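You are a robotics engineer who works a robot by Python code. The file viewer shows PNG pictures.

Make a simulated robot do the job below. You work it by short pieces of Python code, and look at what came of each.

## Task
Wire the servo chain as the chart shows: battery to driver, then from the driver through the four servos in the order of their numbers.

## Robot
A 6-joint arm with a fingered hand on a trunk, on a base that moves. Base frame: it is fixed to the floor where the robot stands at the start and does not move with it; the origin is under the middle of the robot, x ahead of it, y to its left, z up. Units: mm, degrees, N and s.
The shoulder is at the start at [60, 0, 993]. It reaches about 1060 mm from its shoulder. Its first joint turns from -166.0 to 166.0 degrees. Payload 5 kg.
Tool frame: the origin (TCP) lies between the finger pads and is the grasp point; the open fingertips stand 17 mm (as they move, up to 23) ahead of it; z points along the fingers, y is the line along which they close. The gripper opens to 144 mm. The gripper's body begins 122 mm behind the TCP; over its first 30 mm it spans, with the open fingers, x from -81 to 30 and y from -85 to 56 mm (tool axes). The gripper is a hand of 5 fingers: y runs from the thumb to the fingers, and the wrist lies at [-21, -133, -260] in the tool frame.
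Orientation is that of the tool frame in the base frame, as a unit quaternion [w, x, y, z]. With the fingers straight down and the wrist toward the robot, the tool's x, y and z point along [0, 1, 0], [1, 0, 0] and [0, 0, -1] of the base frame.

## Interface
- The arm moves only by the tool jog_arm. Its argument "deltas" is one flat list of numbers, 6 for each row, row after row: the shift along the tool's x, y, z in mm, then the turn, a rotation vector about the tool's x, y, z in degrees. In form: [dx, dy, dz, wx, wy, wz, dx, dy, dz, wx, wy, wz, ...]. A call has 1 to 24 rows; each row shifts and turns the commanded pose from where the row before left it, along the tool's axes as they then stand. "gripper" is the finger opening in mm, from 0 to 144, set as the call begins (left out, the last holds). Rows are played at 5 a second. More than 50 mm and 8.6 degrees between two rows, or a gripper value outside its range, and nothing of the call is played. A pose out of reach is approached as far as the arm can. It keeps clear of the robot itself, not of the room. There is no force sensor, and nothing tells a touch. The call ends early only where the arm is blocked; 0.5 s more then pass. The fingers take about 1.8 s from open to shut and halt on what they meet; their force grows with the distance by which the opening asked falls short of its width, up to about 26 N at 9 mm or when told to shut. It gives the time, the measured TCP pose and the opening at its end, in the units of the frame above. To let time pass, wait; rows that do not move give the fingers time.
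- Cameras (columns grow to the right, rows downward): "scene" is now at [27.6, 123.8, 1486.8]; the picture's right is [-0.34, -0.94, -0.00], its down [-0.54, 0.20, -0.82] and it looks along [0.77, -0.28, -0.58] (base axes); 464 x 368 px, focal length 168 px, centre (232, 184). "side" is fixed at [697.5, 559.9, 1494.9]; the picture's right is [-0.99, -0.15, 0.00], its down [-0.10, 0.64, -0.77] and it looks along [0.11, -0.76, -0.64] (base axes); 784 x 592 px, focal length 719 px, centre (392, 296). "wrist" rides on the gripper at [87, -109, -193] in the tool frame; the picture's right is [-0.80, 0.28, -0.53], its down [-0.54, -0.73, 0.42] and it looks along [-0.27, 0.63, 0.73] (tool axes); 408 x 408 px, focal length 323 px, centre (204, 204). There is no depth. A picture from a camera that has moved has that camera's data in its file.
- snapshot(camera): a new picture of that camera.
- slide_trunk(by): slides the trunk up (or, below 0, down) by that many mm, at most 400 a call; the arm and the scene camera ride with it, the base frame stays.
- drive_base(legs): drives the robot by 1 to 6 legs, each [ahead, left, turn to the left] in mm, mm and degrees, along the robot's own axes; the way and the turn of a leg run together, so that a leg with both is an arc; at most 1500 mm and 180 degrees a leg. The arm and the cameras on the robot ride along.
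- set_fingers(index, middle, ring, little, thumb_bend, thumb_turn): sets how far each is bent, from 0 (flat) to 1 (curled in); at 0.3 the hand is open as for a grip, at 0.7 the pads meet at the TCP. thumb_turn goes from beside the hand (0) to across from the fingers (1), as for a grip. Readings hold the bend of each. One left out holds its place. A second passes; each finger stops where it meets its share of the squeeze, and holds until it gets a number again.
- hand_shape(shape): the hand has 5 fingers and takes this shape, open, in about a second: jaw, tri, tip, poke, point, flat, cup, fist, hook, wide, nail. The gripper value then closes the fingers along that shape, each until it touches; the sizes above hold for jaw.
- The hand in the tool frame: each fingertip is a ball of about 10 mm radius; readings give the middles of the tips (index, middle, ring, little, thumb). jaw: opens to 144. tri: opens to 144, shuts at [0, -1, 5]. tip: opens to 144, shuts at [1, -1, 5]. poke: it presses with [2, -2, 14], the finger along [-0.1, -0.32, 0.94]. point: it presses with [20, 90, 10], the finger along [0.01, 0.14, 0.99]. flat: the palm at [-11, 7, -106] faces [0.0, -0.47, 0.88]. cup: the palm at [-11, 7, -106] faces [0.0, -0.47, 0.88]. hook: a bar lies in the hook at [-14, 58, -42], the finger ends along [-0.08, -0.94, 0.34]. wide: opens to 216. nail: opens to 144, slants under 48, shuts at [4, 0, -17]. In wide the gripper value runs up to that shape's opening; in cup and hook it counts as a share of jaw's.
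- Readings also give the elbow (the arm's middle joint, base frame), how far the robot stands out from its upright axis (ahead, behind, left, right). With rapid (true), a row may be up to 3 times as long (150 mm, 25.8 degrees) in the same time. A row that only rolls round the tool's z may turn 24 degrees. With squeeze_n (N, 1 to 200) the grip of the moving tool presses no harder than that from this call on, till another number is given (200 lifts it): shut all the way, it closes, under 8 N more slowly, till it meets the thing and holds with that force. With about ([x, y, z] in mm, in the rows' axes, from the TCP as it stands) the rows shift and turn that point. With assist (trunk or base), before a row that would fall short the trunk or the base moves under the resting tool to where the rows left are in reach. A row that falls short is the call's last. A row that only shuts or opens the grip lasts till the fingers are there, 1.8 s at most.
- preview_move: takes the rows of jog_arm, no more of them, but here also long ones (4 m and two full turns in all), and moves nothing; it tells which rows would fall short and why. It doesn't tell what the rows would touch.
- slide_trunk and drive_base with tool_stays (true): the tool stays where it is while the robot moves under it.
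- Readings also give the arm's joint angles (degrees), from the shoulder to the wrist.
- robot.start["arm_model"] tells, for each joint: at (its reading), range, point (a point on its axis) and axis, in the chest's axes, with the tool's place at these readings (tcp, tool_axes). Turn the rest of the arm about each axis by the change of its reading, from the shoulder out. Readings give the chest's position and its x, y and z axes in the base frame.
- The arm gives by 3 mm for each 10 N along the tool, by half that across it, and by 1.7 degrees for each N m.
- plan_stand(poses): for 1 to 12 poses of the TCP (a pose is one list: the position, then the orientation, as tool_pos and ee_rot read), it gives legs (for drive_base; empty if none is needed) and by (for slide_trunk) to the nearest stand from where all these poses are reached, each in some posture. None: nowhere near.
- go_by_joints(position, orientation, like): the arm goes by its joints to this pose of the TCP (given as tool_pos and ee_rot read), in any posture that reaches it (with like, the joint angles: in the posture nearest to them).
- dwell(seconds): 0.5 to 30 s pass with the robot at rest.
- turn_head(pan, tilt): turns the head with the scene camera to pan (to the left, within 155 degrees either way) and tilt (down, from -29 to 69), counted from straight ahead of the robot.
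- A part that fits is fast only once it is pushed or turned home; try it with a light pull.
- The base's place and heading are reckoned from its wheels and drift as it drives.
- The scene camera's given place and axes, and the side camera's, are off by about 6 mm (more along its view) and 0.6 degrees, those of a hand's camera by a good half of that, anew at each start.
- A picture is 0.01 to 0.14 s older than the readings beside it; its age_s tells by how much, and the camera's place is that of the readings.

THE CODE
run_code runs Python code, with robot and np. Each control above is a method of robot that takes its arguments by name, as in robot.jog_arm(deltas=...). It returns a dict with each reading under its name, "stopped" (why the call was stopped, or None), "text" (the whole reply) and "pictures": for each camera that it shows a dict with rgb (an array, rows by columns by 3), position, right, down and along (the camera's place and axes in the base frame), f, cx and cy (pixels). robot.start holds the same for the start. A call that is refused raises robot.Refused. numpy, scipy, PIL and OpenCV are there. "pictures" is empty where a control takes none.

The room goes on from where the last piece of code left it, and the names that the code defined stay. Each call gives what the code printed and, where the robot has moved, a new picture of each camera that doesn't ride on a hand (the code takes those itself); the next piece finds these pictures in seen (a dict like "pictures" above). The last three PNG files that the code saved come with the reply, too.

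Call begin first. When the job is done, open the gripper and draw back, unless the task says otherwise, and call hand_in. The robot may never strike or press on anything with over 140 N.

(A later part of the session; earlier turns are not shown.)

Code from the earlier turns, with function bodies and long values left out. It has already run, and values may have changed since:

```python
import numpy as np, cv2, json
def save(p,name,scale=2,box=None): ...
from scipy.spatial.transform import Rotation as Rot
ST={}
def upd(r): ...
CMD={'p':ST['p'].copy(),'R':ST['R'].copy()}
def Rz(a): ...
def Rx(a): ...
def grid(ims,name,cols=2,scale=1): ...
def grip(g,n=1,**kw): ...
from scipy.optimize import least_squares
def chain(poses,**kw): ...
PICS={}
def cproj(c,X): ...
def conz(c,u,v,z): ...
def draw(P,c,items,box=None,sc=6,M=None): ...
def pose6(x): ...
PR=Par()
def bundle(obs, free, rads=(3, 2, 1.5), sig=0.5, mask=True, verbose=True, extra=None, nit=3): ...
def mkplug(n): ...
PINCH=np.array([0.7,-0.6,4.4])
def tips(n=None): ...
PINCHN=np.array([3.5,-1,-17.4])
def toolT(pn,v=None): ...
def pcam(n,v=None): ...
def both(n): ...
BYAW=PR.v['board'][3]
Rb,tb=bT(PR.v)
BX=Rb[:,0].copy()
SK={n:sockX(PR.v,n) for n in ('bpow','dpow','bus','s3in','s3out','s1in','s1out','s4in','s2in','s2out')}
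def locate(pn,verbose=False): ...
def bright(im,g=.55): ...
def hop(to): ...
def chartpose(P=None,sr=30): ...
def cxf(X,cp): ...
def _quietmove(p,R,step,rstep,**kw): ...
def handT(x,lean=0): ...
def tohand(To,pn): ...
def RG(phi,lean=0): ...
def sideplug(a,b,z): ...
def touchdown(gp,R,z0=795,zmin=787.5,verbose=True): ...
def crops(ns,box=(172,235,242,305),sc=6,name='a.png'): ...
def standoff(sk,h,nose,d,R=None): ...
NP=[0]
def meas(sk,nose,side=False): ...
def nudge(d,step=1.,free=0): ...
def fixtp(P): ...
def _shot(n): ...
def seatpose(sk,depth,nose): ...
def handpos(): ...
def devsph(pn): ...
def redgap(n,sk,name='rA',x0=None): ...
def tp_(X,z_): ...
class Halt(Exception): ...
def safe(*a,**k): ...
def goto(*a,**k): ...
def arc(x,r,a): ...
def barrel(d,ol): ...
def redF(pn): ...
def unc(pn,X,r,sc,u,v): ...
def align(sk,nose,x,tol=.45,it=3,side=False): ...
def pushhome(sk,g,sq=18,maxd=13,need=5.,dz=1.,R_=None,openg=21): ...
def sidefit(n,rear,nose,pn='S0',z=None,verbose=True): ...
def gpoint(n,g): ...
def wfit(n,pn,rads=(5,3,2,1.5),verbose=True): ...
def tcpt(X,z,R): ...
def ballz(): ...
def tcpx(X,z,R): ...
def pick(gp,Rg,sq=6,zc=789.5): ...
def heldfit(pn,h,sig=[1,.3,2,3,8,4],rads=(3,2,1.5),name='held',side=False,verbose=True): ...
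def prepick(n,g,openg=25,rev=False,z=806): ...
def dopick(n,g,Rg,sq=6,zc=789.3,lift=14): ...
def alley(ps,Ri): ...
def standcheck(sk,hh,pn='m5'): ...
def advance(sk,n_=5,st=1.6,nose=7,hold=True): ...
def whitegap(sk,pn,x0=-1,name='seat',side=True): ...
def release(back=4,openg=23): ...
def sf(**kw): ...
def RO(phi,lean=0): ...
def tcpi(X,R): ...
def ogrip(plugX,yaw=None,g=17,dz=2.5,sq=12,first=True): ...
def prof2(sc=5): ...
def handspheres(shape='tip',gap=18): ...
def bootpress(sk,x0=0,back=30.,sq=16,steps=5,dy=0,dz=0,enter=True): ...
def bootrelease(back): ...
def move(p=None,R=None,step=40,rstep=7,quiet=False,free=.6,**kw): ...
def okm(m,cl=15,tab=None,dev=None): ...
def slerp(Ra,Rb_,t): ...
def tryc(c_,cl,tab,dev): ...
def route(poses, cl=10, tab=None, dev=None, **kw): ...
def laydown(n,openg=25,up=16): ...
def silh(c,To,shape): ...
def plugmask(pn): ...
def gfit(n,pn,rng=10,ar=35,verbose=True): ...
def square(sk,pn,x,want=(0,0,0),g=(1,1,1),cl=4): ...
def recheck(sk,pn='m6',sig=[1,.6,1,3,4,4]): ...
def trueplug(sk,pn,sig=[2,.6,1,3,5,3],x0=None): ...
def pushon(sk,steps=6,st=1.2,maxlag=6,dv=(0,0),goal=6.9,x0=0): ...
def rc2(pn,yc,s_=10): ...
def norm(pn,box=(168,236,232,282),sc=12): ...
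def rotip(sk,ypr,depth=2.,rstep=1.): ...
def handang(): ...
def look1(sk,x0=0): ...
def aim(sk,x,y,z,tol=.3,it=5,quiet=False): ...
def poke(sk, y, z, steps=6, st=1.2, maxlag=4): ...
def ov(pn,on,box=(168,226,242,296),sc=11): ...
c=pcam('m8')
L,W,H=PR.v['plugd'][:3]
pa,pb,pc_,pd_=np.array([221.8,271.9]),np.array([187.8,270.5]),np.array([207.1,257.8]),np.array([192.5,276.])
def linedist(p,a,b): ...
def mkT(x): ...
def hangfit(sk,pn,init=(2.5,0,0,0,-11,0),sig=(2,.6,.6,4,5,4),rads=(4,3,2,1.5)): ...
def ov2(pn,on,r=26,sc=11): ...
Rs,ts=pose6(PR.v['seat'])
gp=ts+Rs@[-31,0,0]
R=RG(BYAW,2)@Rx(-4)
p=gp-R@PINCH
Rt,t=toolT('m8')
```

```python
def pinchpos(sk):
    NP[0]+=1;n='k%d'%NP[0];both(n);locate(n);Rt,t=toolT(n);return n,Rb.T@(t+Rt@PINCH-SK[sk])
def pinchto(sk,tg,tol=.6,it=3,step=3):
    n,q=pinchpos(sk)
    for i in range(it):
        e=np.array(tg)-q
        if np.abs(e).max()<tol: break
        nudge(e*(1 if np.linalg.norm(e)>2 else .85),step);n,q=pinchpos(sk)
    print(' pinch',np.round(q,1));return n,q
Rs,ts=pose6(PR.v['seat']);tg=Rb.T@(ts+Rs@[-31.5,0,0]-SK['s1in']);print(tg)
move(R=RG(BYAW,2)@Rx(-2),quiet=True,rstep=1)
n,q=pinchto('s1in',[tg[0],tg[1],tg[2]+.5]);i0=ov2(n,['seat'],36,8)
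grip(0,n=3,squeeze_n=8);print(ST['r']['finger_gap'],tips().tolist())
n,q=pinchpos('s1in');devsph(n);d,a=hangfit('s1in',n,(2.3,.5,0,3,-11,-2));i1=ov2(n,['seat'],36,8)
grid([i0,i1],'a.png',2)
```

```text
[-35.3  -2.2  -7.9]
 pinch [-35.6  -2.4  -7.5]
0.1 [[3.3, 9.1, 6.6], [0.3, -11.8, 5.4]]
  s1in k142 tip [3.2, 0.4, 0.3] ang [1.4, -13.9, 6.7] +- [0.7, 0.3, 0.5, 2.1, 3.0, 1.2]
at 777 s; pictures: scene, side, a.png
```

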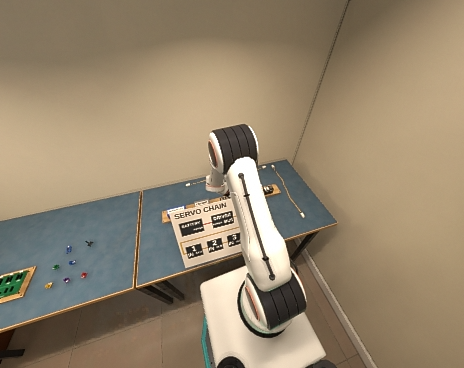

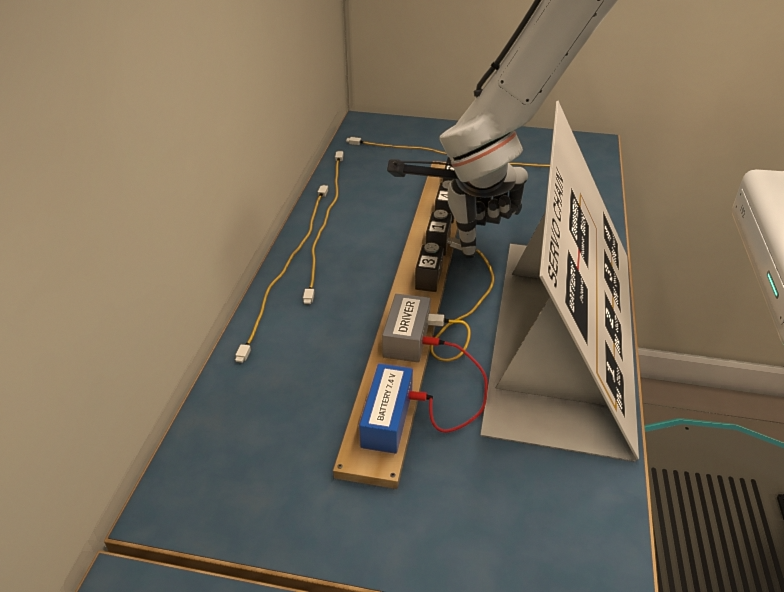

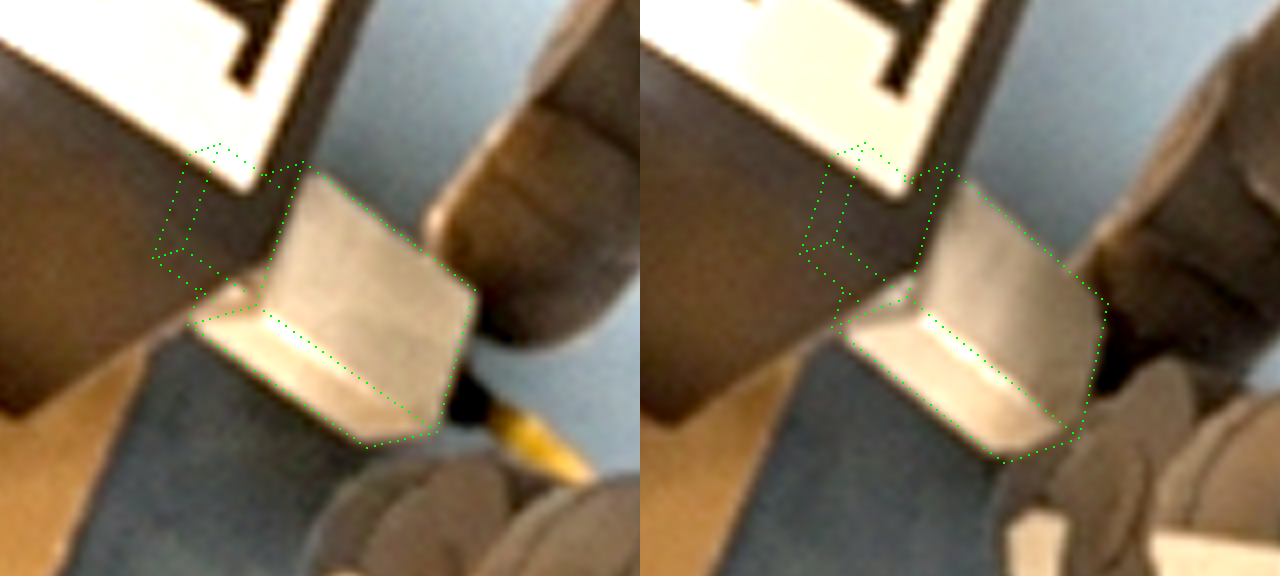

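```python
nudge([-.5,1,4.5],1);n,q=pinchpos('s1in');devsph(n);print(q);d,a=hangfit('s1in',n,(2.3,.5,0,1,-7,6));i0=ov2(n,['seat'],36,8)
nudge([-.3,.5,4.],1);n,q=pinchpos('s1in');devsph(n);print(q);d,a=hangfit('s1in',n,(2.3,.5,0,0,-1,6));i1=ov2(n,['seat'],36,8)
grid([i0,i1],'a.png',2)
```

```text
[-36.5  -1.5  -3.2]
  s1in k143 tip [3.0, 0.5, 0.0] ang [1.6, -6.6, 7.5] +- [0.6, 0.3, 0.5, 1.8, 2.9, 1.0]
[-36.9  -0.5   0.2]
  s1in k144 tip [3.0, 0.4, -0.0] ang [-0.5, -0.8, 6.7] +- [0.4, 0.3, 0.5, 1.7, 2.8, 0.9]
at 779 s; pictures: scene, side, a.png
```

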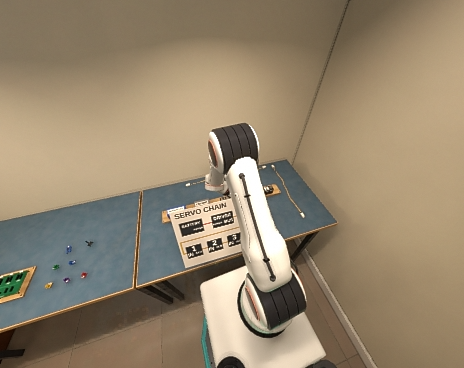

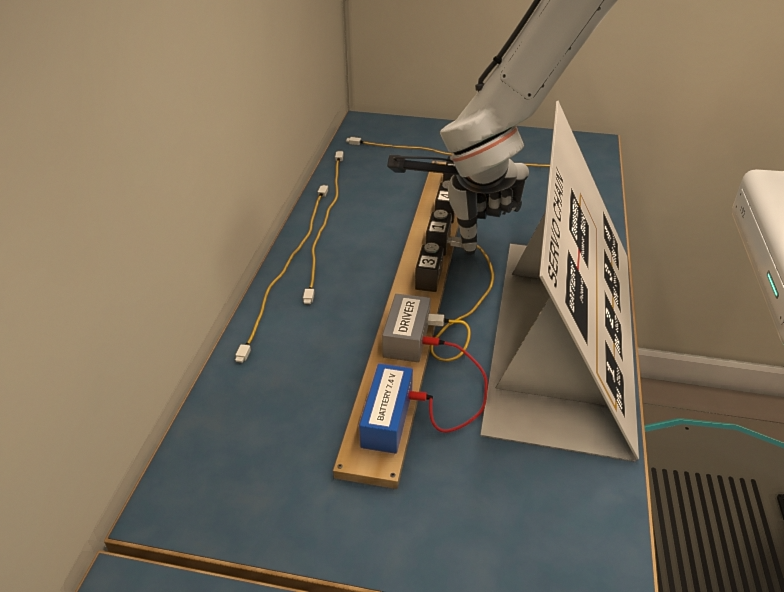

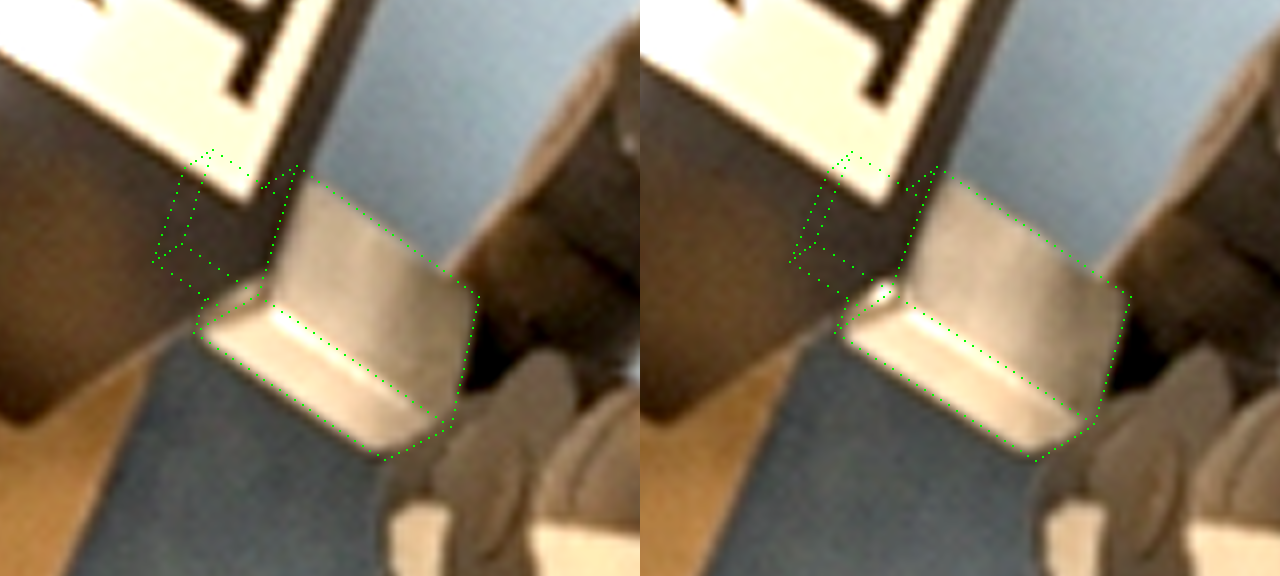

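```python
rotip('s1in',[0,0,-5]);n,q=pinchpos('s1in');devsph(n);print(q,handang());d,a=hangfit('s1in',n,(2.5,.4,0,0,-1,2));ims=[ov2(n,['seat'],30,8)]
grip(0,n=2,squeeze_n=16)
def pressloop(sk,d,a,steps=6,st=1.3,maxlag=6,ims=None):
    for i in range(steps):
        nudge([st,0,0],1);n,q=pinchpos(sk);devsph(n);lag=Rb.T@(ST['p']-CMD['p']);print('pinch',np.round(q,1),'lag',np.round(lag,1),'gap',ST['r']['finger_gap'],end='')
        d,a=hangfit(sk,n,(d[0]+.3,.2,0,a[0],a[1],a[2]),rads=(3,2,1.5))
        if ims is not None: ims.append(ov2(n,['seat'],30,8))
        if -lag[0]>maxlag: break
    return d,a
d,a=pressloop('s1in',d,a,5,ims=ims);grid(ims,'a.png',3)
```

```text
[-36.4  -0.5   1.6] [-0.4  1.9 -7.2]
  s1in k145 tip [2.9, 0.5, -0.1] ang [0.4, -0.4, 4.6] +- [0.4, 0.4, 0.5, 1.8, 2.7, 1.0]
pinch [-39.6  -2.2   1.2] lag [-4.9 -1.3 -0.4] gap 0.1  s1in k146 tip [4.1, 0.6, -0.2] ang [3.0, 0.5, 2.6] +- [0.4, 0.4, 0.5, 2.1, 3.1, 1.0]
pinch [-39.1  -2.7   1. ] lag [-6.8 -1.2  0.8] gap 0.1  s1in k147 tip [4.4, 0.6, -0.1] ang [4.2, -0.6, 2.9] +- [0.5, 0.4, 0.5, 2.1, 3.1, 1.0]
at 783 s; pictures: scene, side, a.png
```

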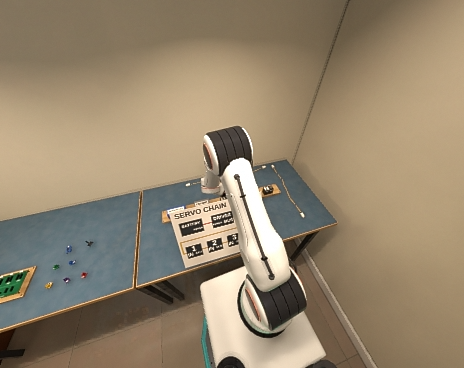

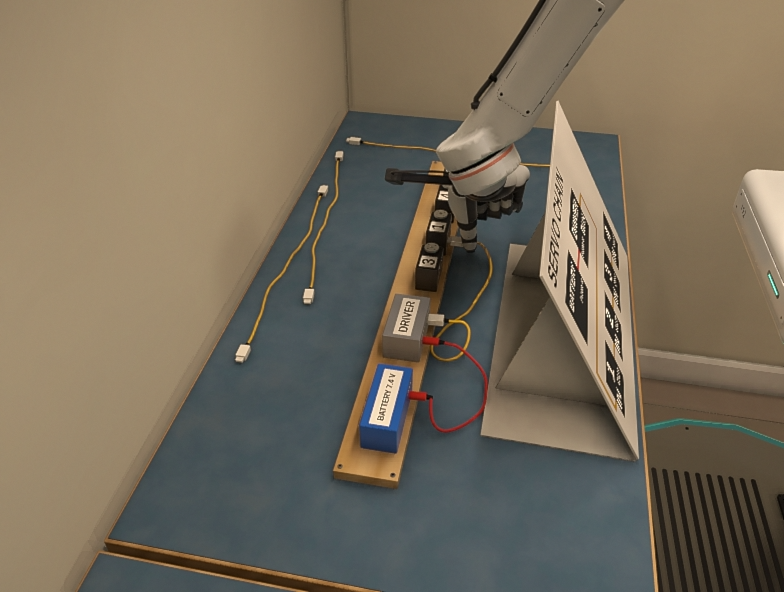

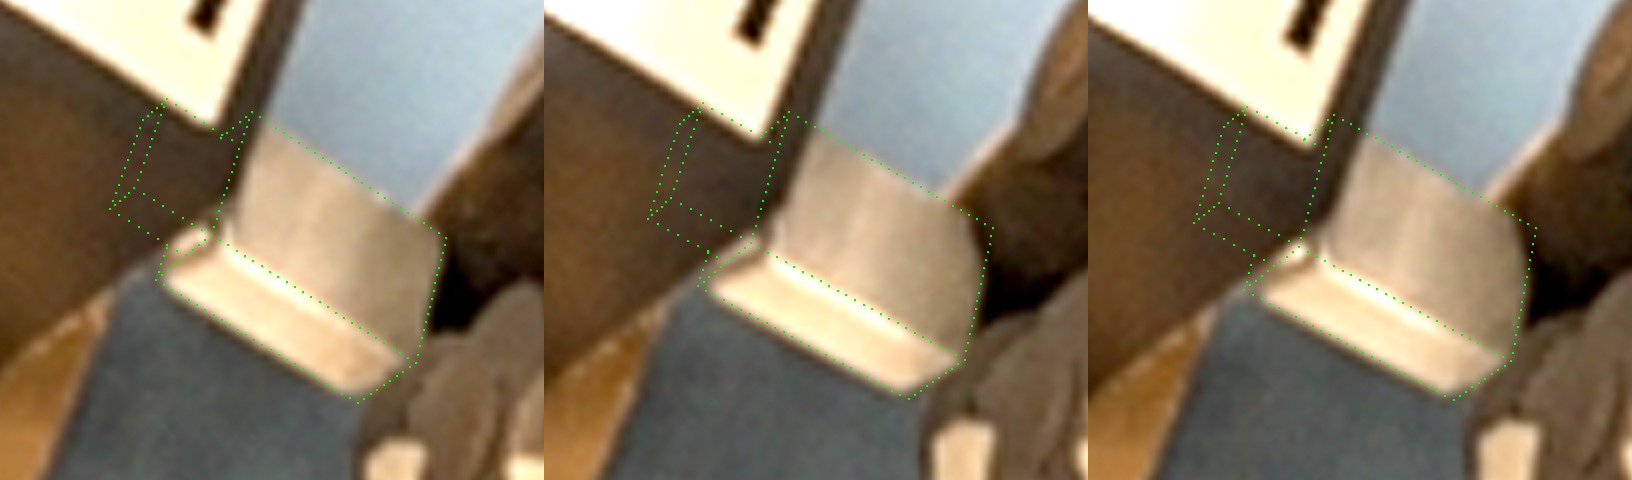

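```python
print(tips().tolist(),handang())
ims=[]
for dv in ([0,1.5,0],[0,1.2,0],[1.2,0,0],[1.2,0,0]):
    nudge(dv,1);n,q=pinchpos('s1in');devsph(n);lag=Rb.T@(ST['p']-CMD['p']);print('pinch',np.round(q,1),'lag',np.round(lag,1),tips().tolist(),end='')
    d,a=hangfit('s1in',n,(d[0]+.2,.3,0,a[0]*.7,a[1],a[2]),rads=(3,2,1.5));ims.append(ov2(n,['seat'],30,8))
    if -lag[0]>8.5: break
grid(ims,'a.png',2)
```

```text
[[7.9, 9.4, 7.1], [2.5, -9.4, 4.6]] [-0.7  2.2 -7.1]
pinch [-39.1  -1.9   1. ] lag [-5.9 -3.6  0.2] [[7.9, 9.4, 7.1], [2.5, -9.4, 4.6]]  s1in k148 tip [4.3, 0.6, -0.0] ang [4.0, -1.1, 2.9] +- [0.5, 0.4, 0.5, 2.1, 3.1, 1.0]
pinch [-39.2  -1.4   1.2] lag [-6.  -4.4  0.4] [[7.9, 9.4, 7.1], [2.5, -9.4, 4.6]]  s1in k149 tip [4.1, 0.5, -0.1] ang [3.4, -0.9, 3.2] +- [0.5, 0.4, 0.5, 2.1, 3.1, 1.0]
pinch [-39.1  -1.2   1.2] lag [-7.  -4.  -0.5] [[7.7, 10.7, 7.6], [1.3, -8.3, 5.6]]  s1in k150 tip [4.0, 0.5, 0.0] ang [3.3, -1.5, 3.2] +- [0.5, 0.4, 0.5, 2.2, 3.1, 1.0]
pinch [-38.5  -1.4   0.5] lag [-7.8 -4.3 -0.8] [[7.7, 10.7, 7.6], [1.3, -8.3, 5.6]]  s1in k151 tip [4.7, 0.6, 0.0] ang [4.0, -2.2, 2.8] +- [0.5, 0.4, 0.5, 2.2, 3.1, 1.0]
at 785 s; pictures: scene, side, a.png
```

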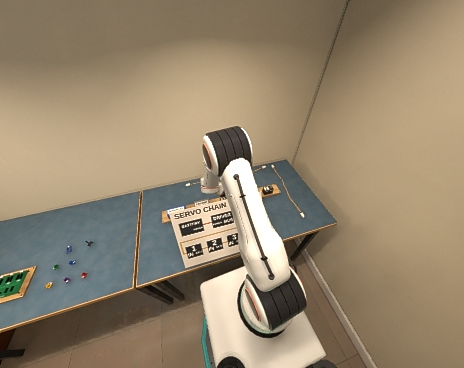

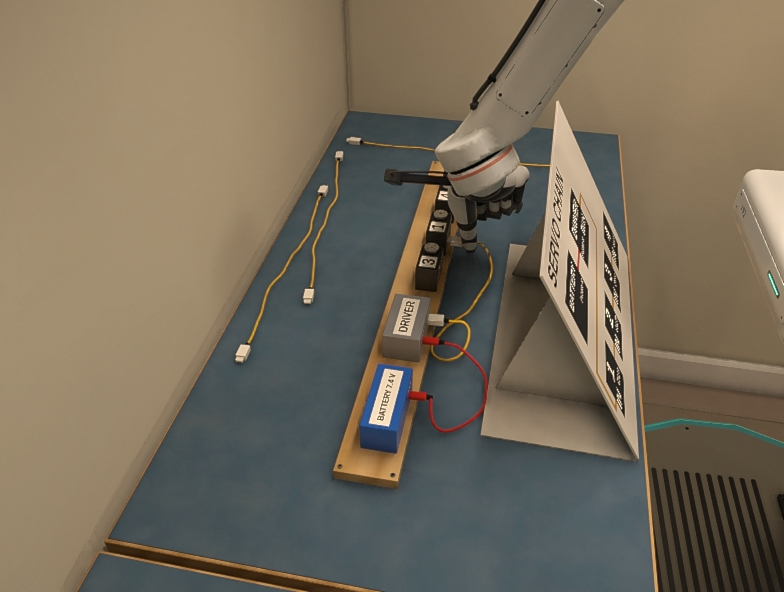

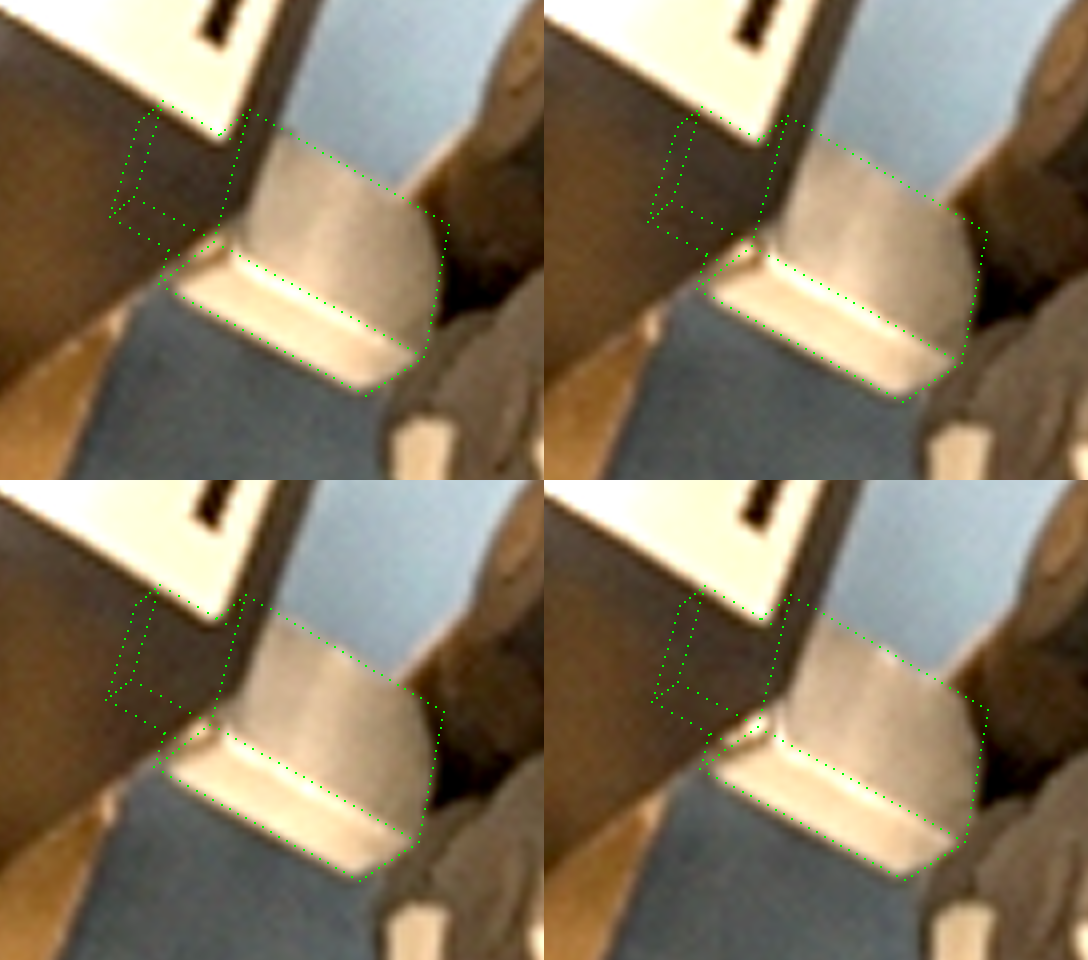

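```python
nudge([-4,-2.5,0],1);grip(0,n=1,squeeze_n=8);nudge([-3,0,0],1);grip(15,n=2);nudge([-4,0,18],4,free=.5)
R=RG(BYAW,0);safe([(SK['s1in']+Rb@[-50,0,22]-R@PINCH,R)],cl=3,step=8,rstep=2)
both('m8');locate('m8');devsph('m8');d,a=hangfit('s1in','m8',(4,.3,0,1,-2,1))
grid([ov2('m8',['seat']),ov2('m8',['seat'])*0+ov('m8',[],tuple(np.r_[cproj(pcam('m8'),(pose6(PR.v['seat'])[1]-BX*8)[None])[0].astype(int)+[-30,-26],cproj(pcam('m8'),(pose6(PR.v['seat'])[1]-BX*8)[None])[0].astype(int)+[30,26]])),ov('Sm8',[],(432,225,480,262),14),ov('Sm8',[],(410,302,458,339),14)],'a.png',2)
```

```text
at [ 695.2 -394.4  843.8] err [-0.7  1.   0.1] [-0.  -0.1  0.1] gap 16.8 J [-1.4, 34.2, 0.0, 117.2, -69.7, 54.9, 125.3]
  s1in m8 tip [4.0, 0.3, -0.0] ang [1.0, -2.0, 1.0] +- [2.0, 0.6, 0.6, 4.0, 5.0, 4.0]
at 792 s; pictures: scene, side, a.png
```

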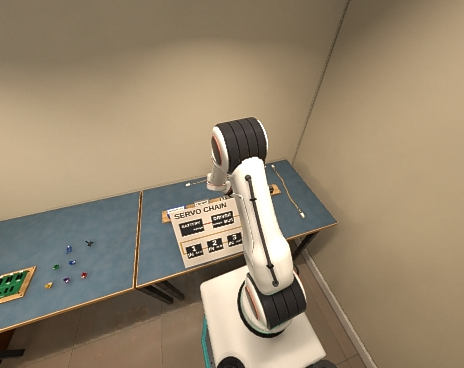

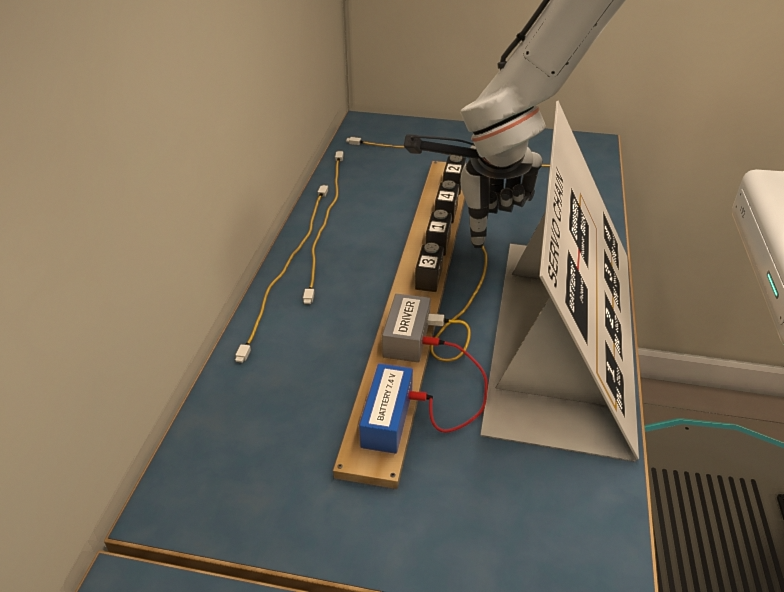

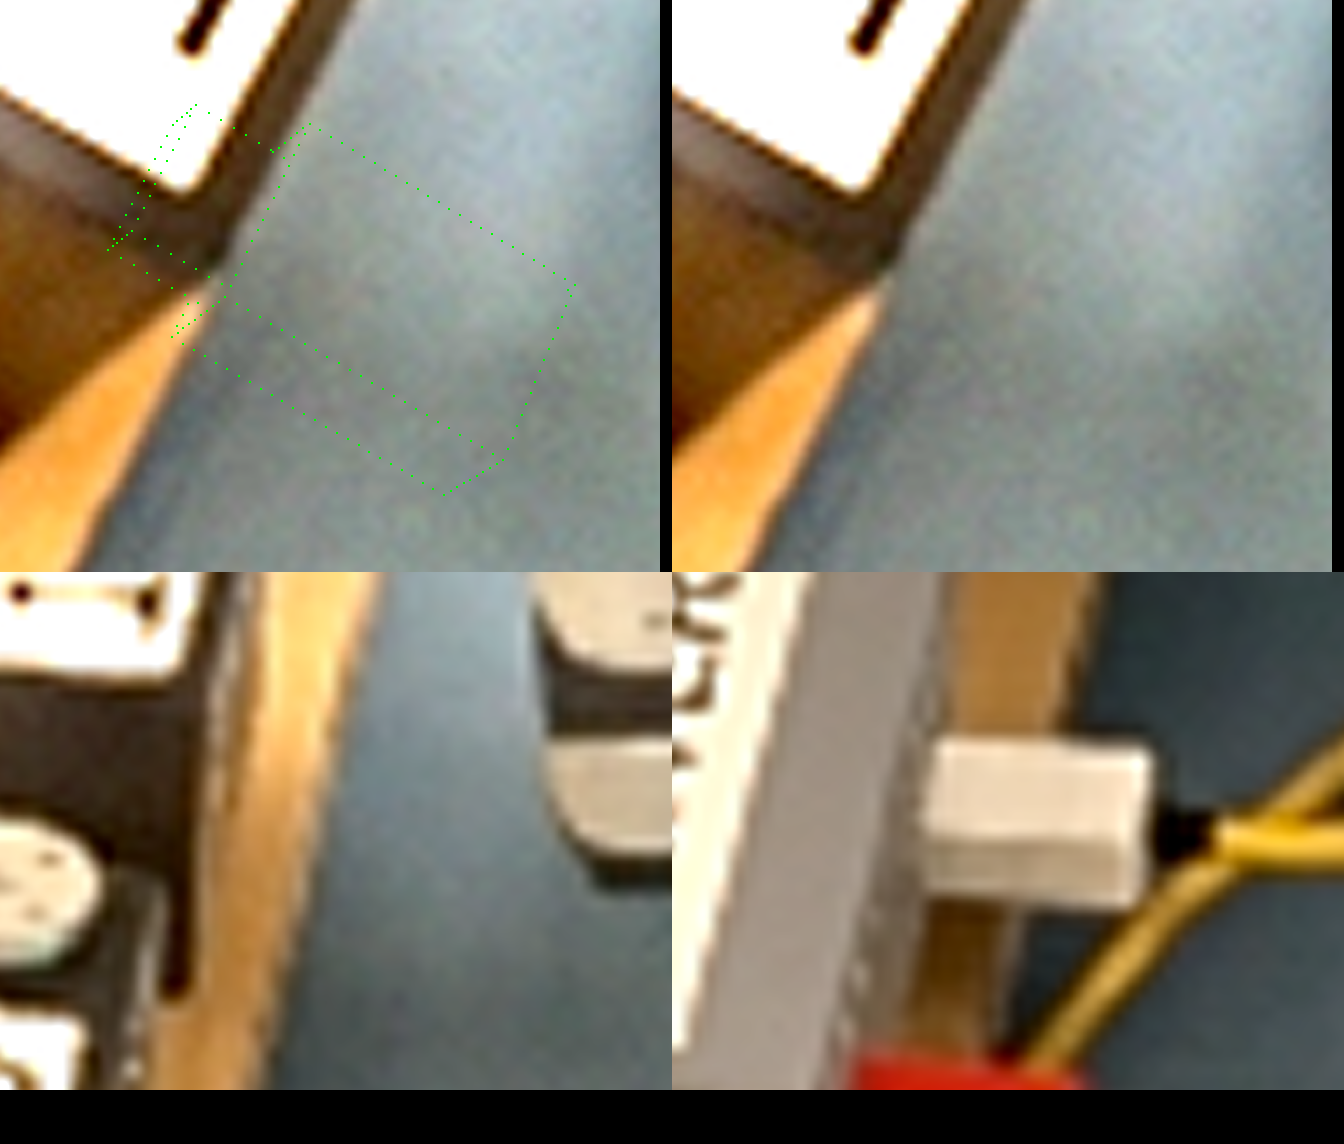

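```python
save(PICS['m8'],'b.png',3,(100,150,340,408))
R=RG(BYAW,8);safe([(SK['s1in']+Rb@[-45,30,75]-R@PINCH,R)],cl=5,step=12,rstep=3)
both('m9');save(PICS['m9'],'c.png',2)
grid([bright(draw(PICS['Sm9'],pcam('Sm9'),[],(410,200,530,370),6),.7)],'a.png',1)
```

```text
at [ 702.8 -364.1  896.5] err [-0.5  1.6 -0.2] [0.4 0.1 0.1] gap 16.8 J [-4.3, 32.1, 0.0, 109.2, -61.4, 70.2, 103.8]
at 793 s; pictures: scene, side, b.png, c.png, a.png
```

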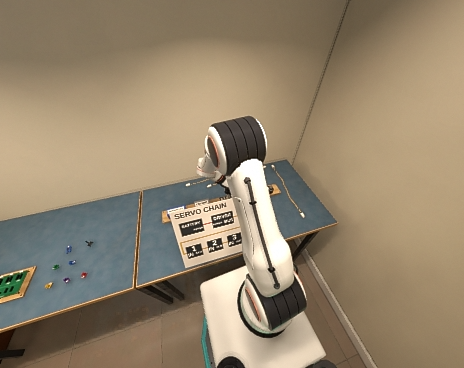

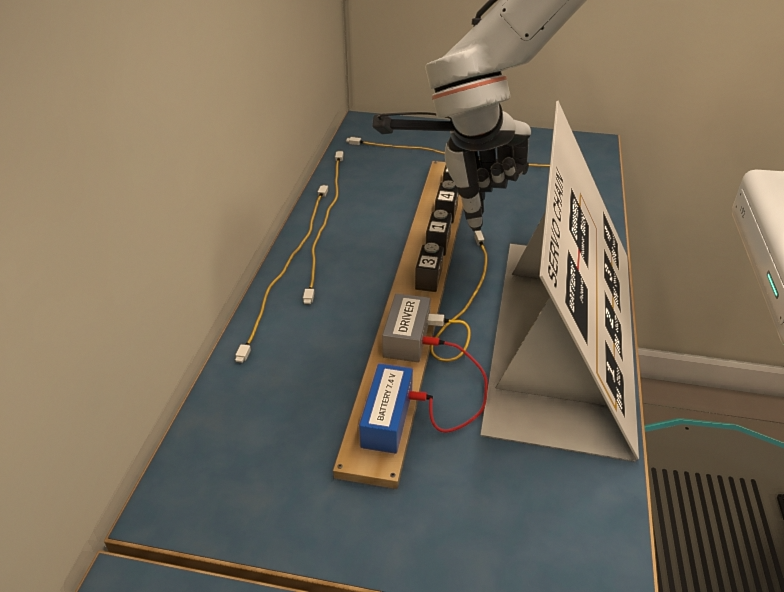

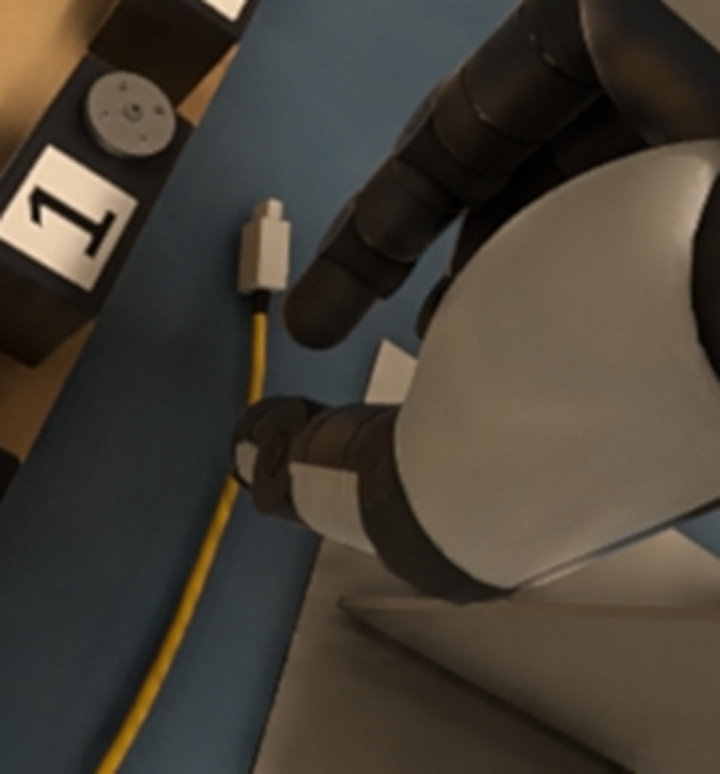

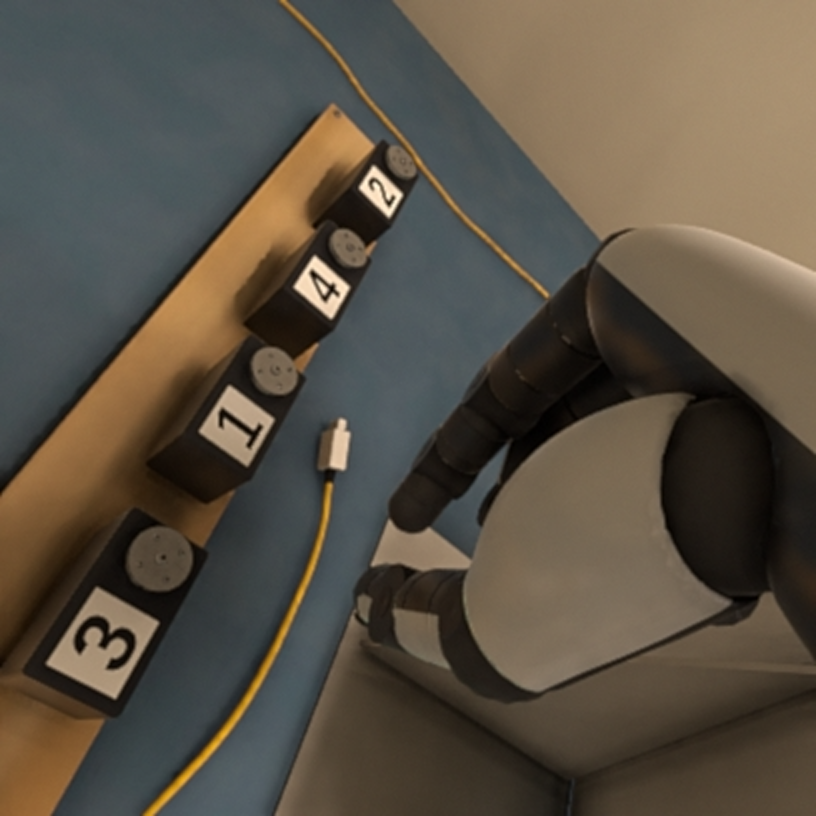

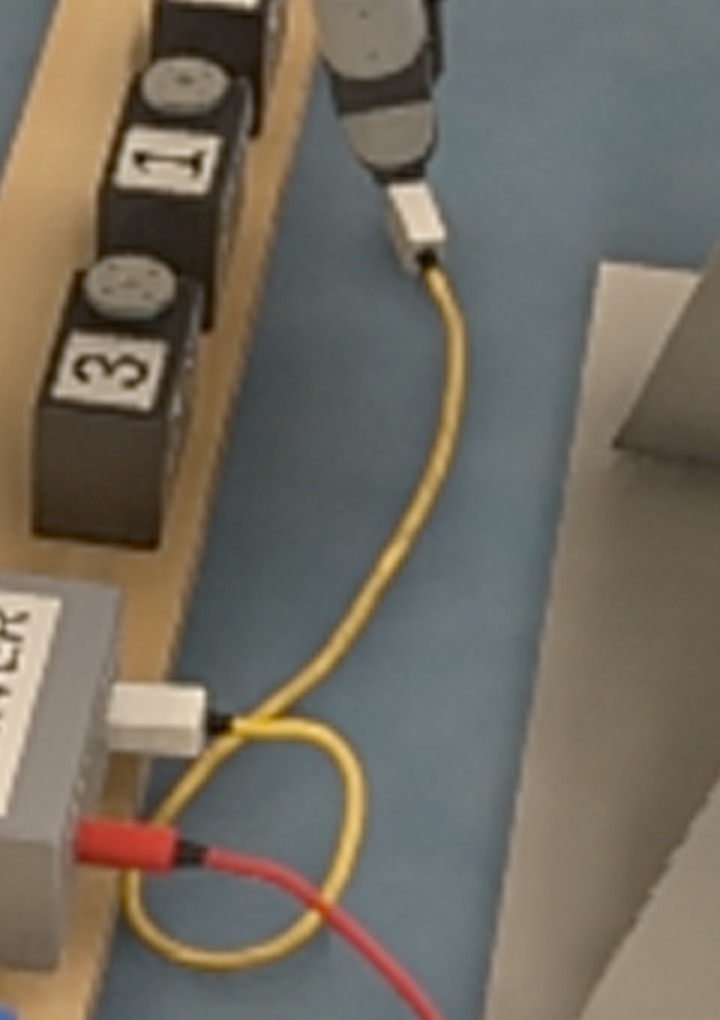

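```python
ims=[]
for n in ('Sk141','Sk142','Sk144','Sk145','Sk146','Sk147','Sk149','Sk151'):
    im=ov(n,[],(438,230,474,256),14);cv2.putText(im,n,(5,25),0,.9,(255,0,0),2);ims.append(im)
grid(ims,'a.png',3)
ims=[]
for n in ('k141','k142','k144','k145','k146','k147','k149','k151'):
    c=pcam(n);u=cproj(c,(SK['s1in']+Rb@[-4,7,-4])[None])[0].astype(int)
    PR.add('seat',[*(SK['s1in']+Rb@[-5,0,0]),BYAW,0,0],[1]*6);mkplug('seat')
    im=ov(n,['seat'],(u[0]-10,u[1]-22,u[0]+36,u[1]+22),11);cv2.putText(im,n,(5,25),0,.9,(255,0,0),2);ims.append(im)
grid(ims,'b.png',3)
```

```text
at 793 s; pictures: a.png, b.png
```

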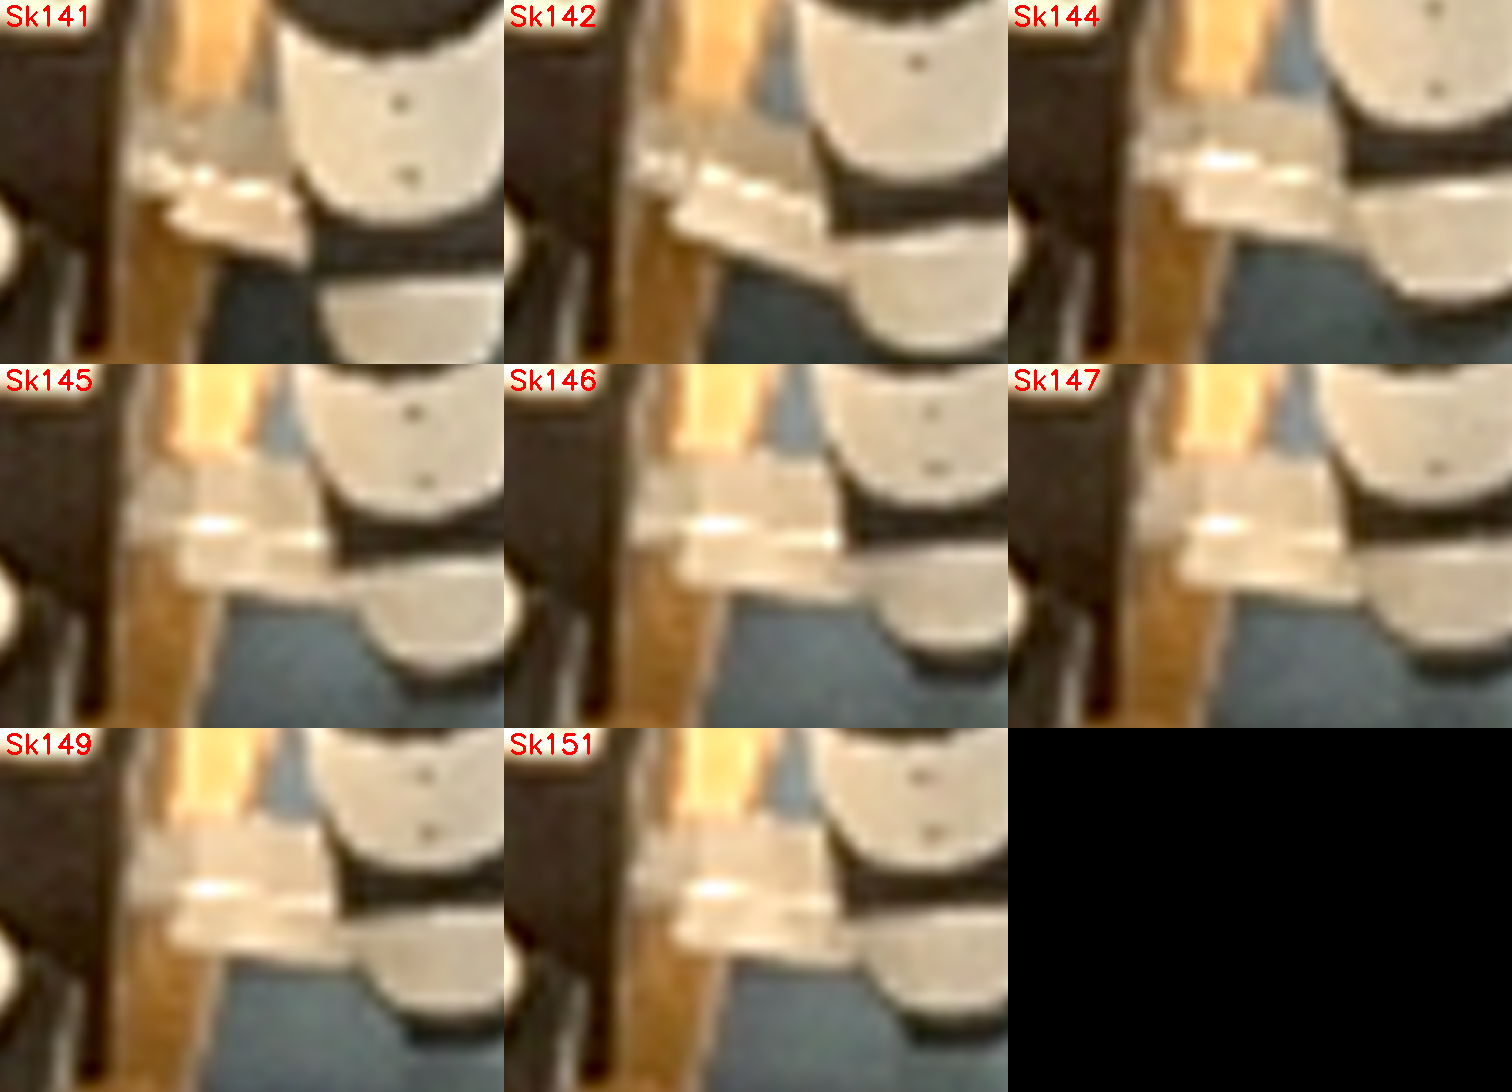

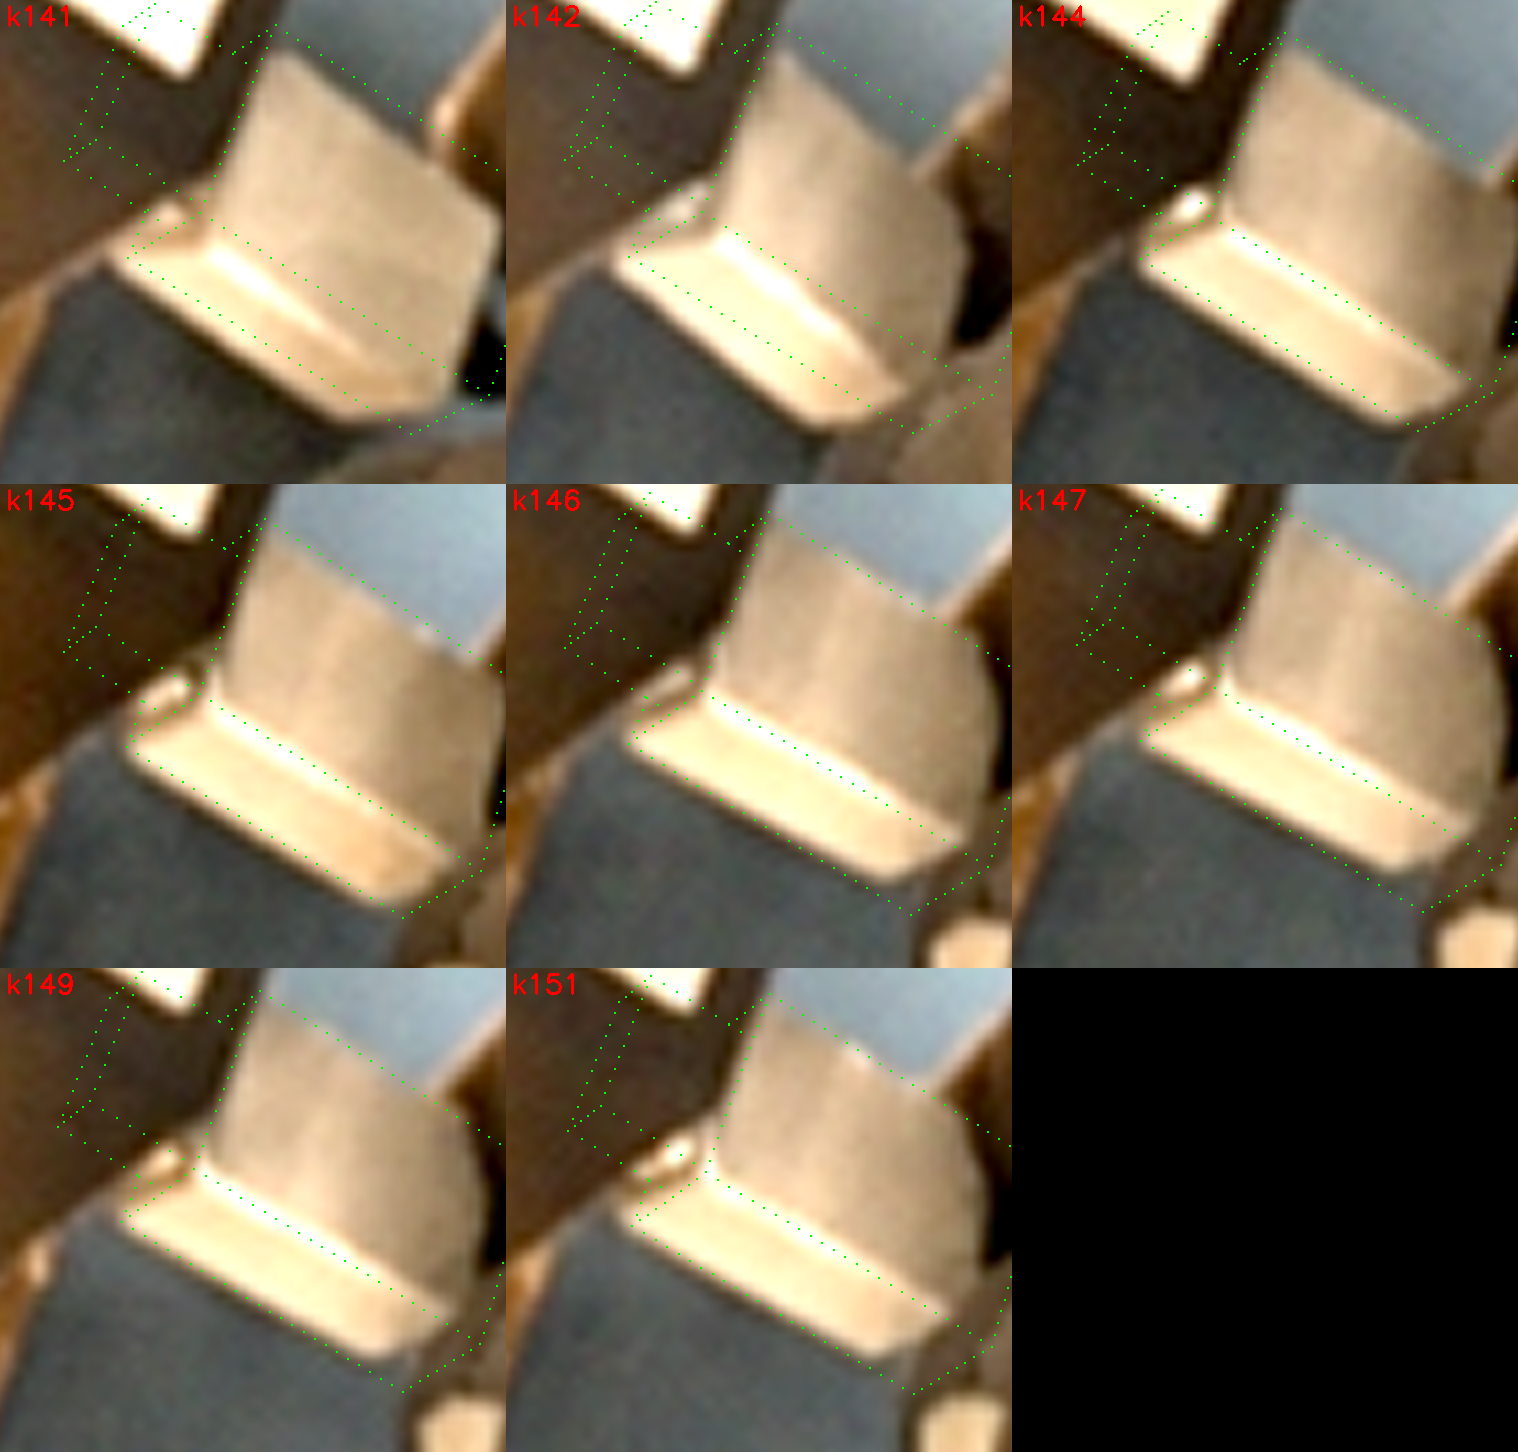

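```python
grid([PICS[n] for n in ('pc','pd','pe','v1','v2','v3','v4','n0')],'a.png',4)
def sideplug2(n,pn,rear,nose,roll):
    c=pcam(pn);z=780+(7.1 if roll else 4.4)
    a,b=conz(c,*rear,z),conz(c,*nose,z);ph=np.degrees(np.arctan2(*(b-a)[1::-1]));s=b-Rz(ph)[:,0]*7
    PR.add(n,[s[0],s[1],z,ph,0,roll],[6,6,.01,15,.01,.01]);mkplug(n);bundle([(pn,n)],[n],rads=(3,2,1.5),verbose=False);print(n,PR.v[n])
locate('m9');sideplug2('y1B','m9',(166,235),(171,211),90)
grid([ov('m9',['y1B'],(145,200,190,250),14),ov('m9',[],(145,200,190,250),14),ov('m8',[],(165,210,210,260),14)],'b.png',3)
```

```text
y1B [ 698.3 -462.1  787.1  -77.5   -0.    90. ]
at 793 s; pictures: a.png, b.png
```

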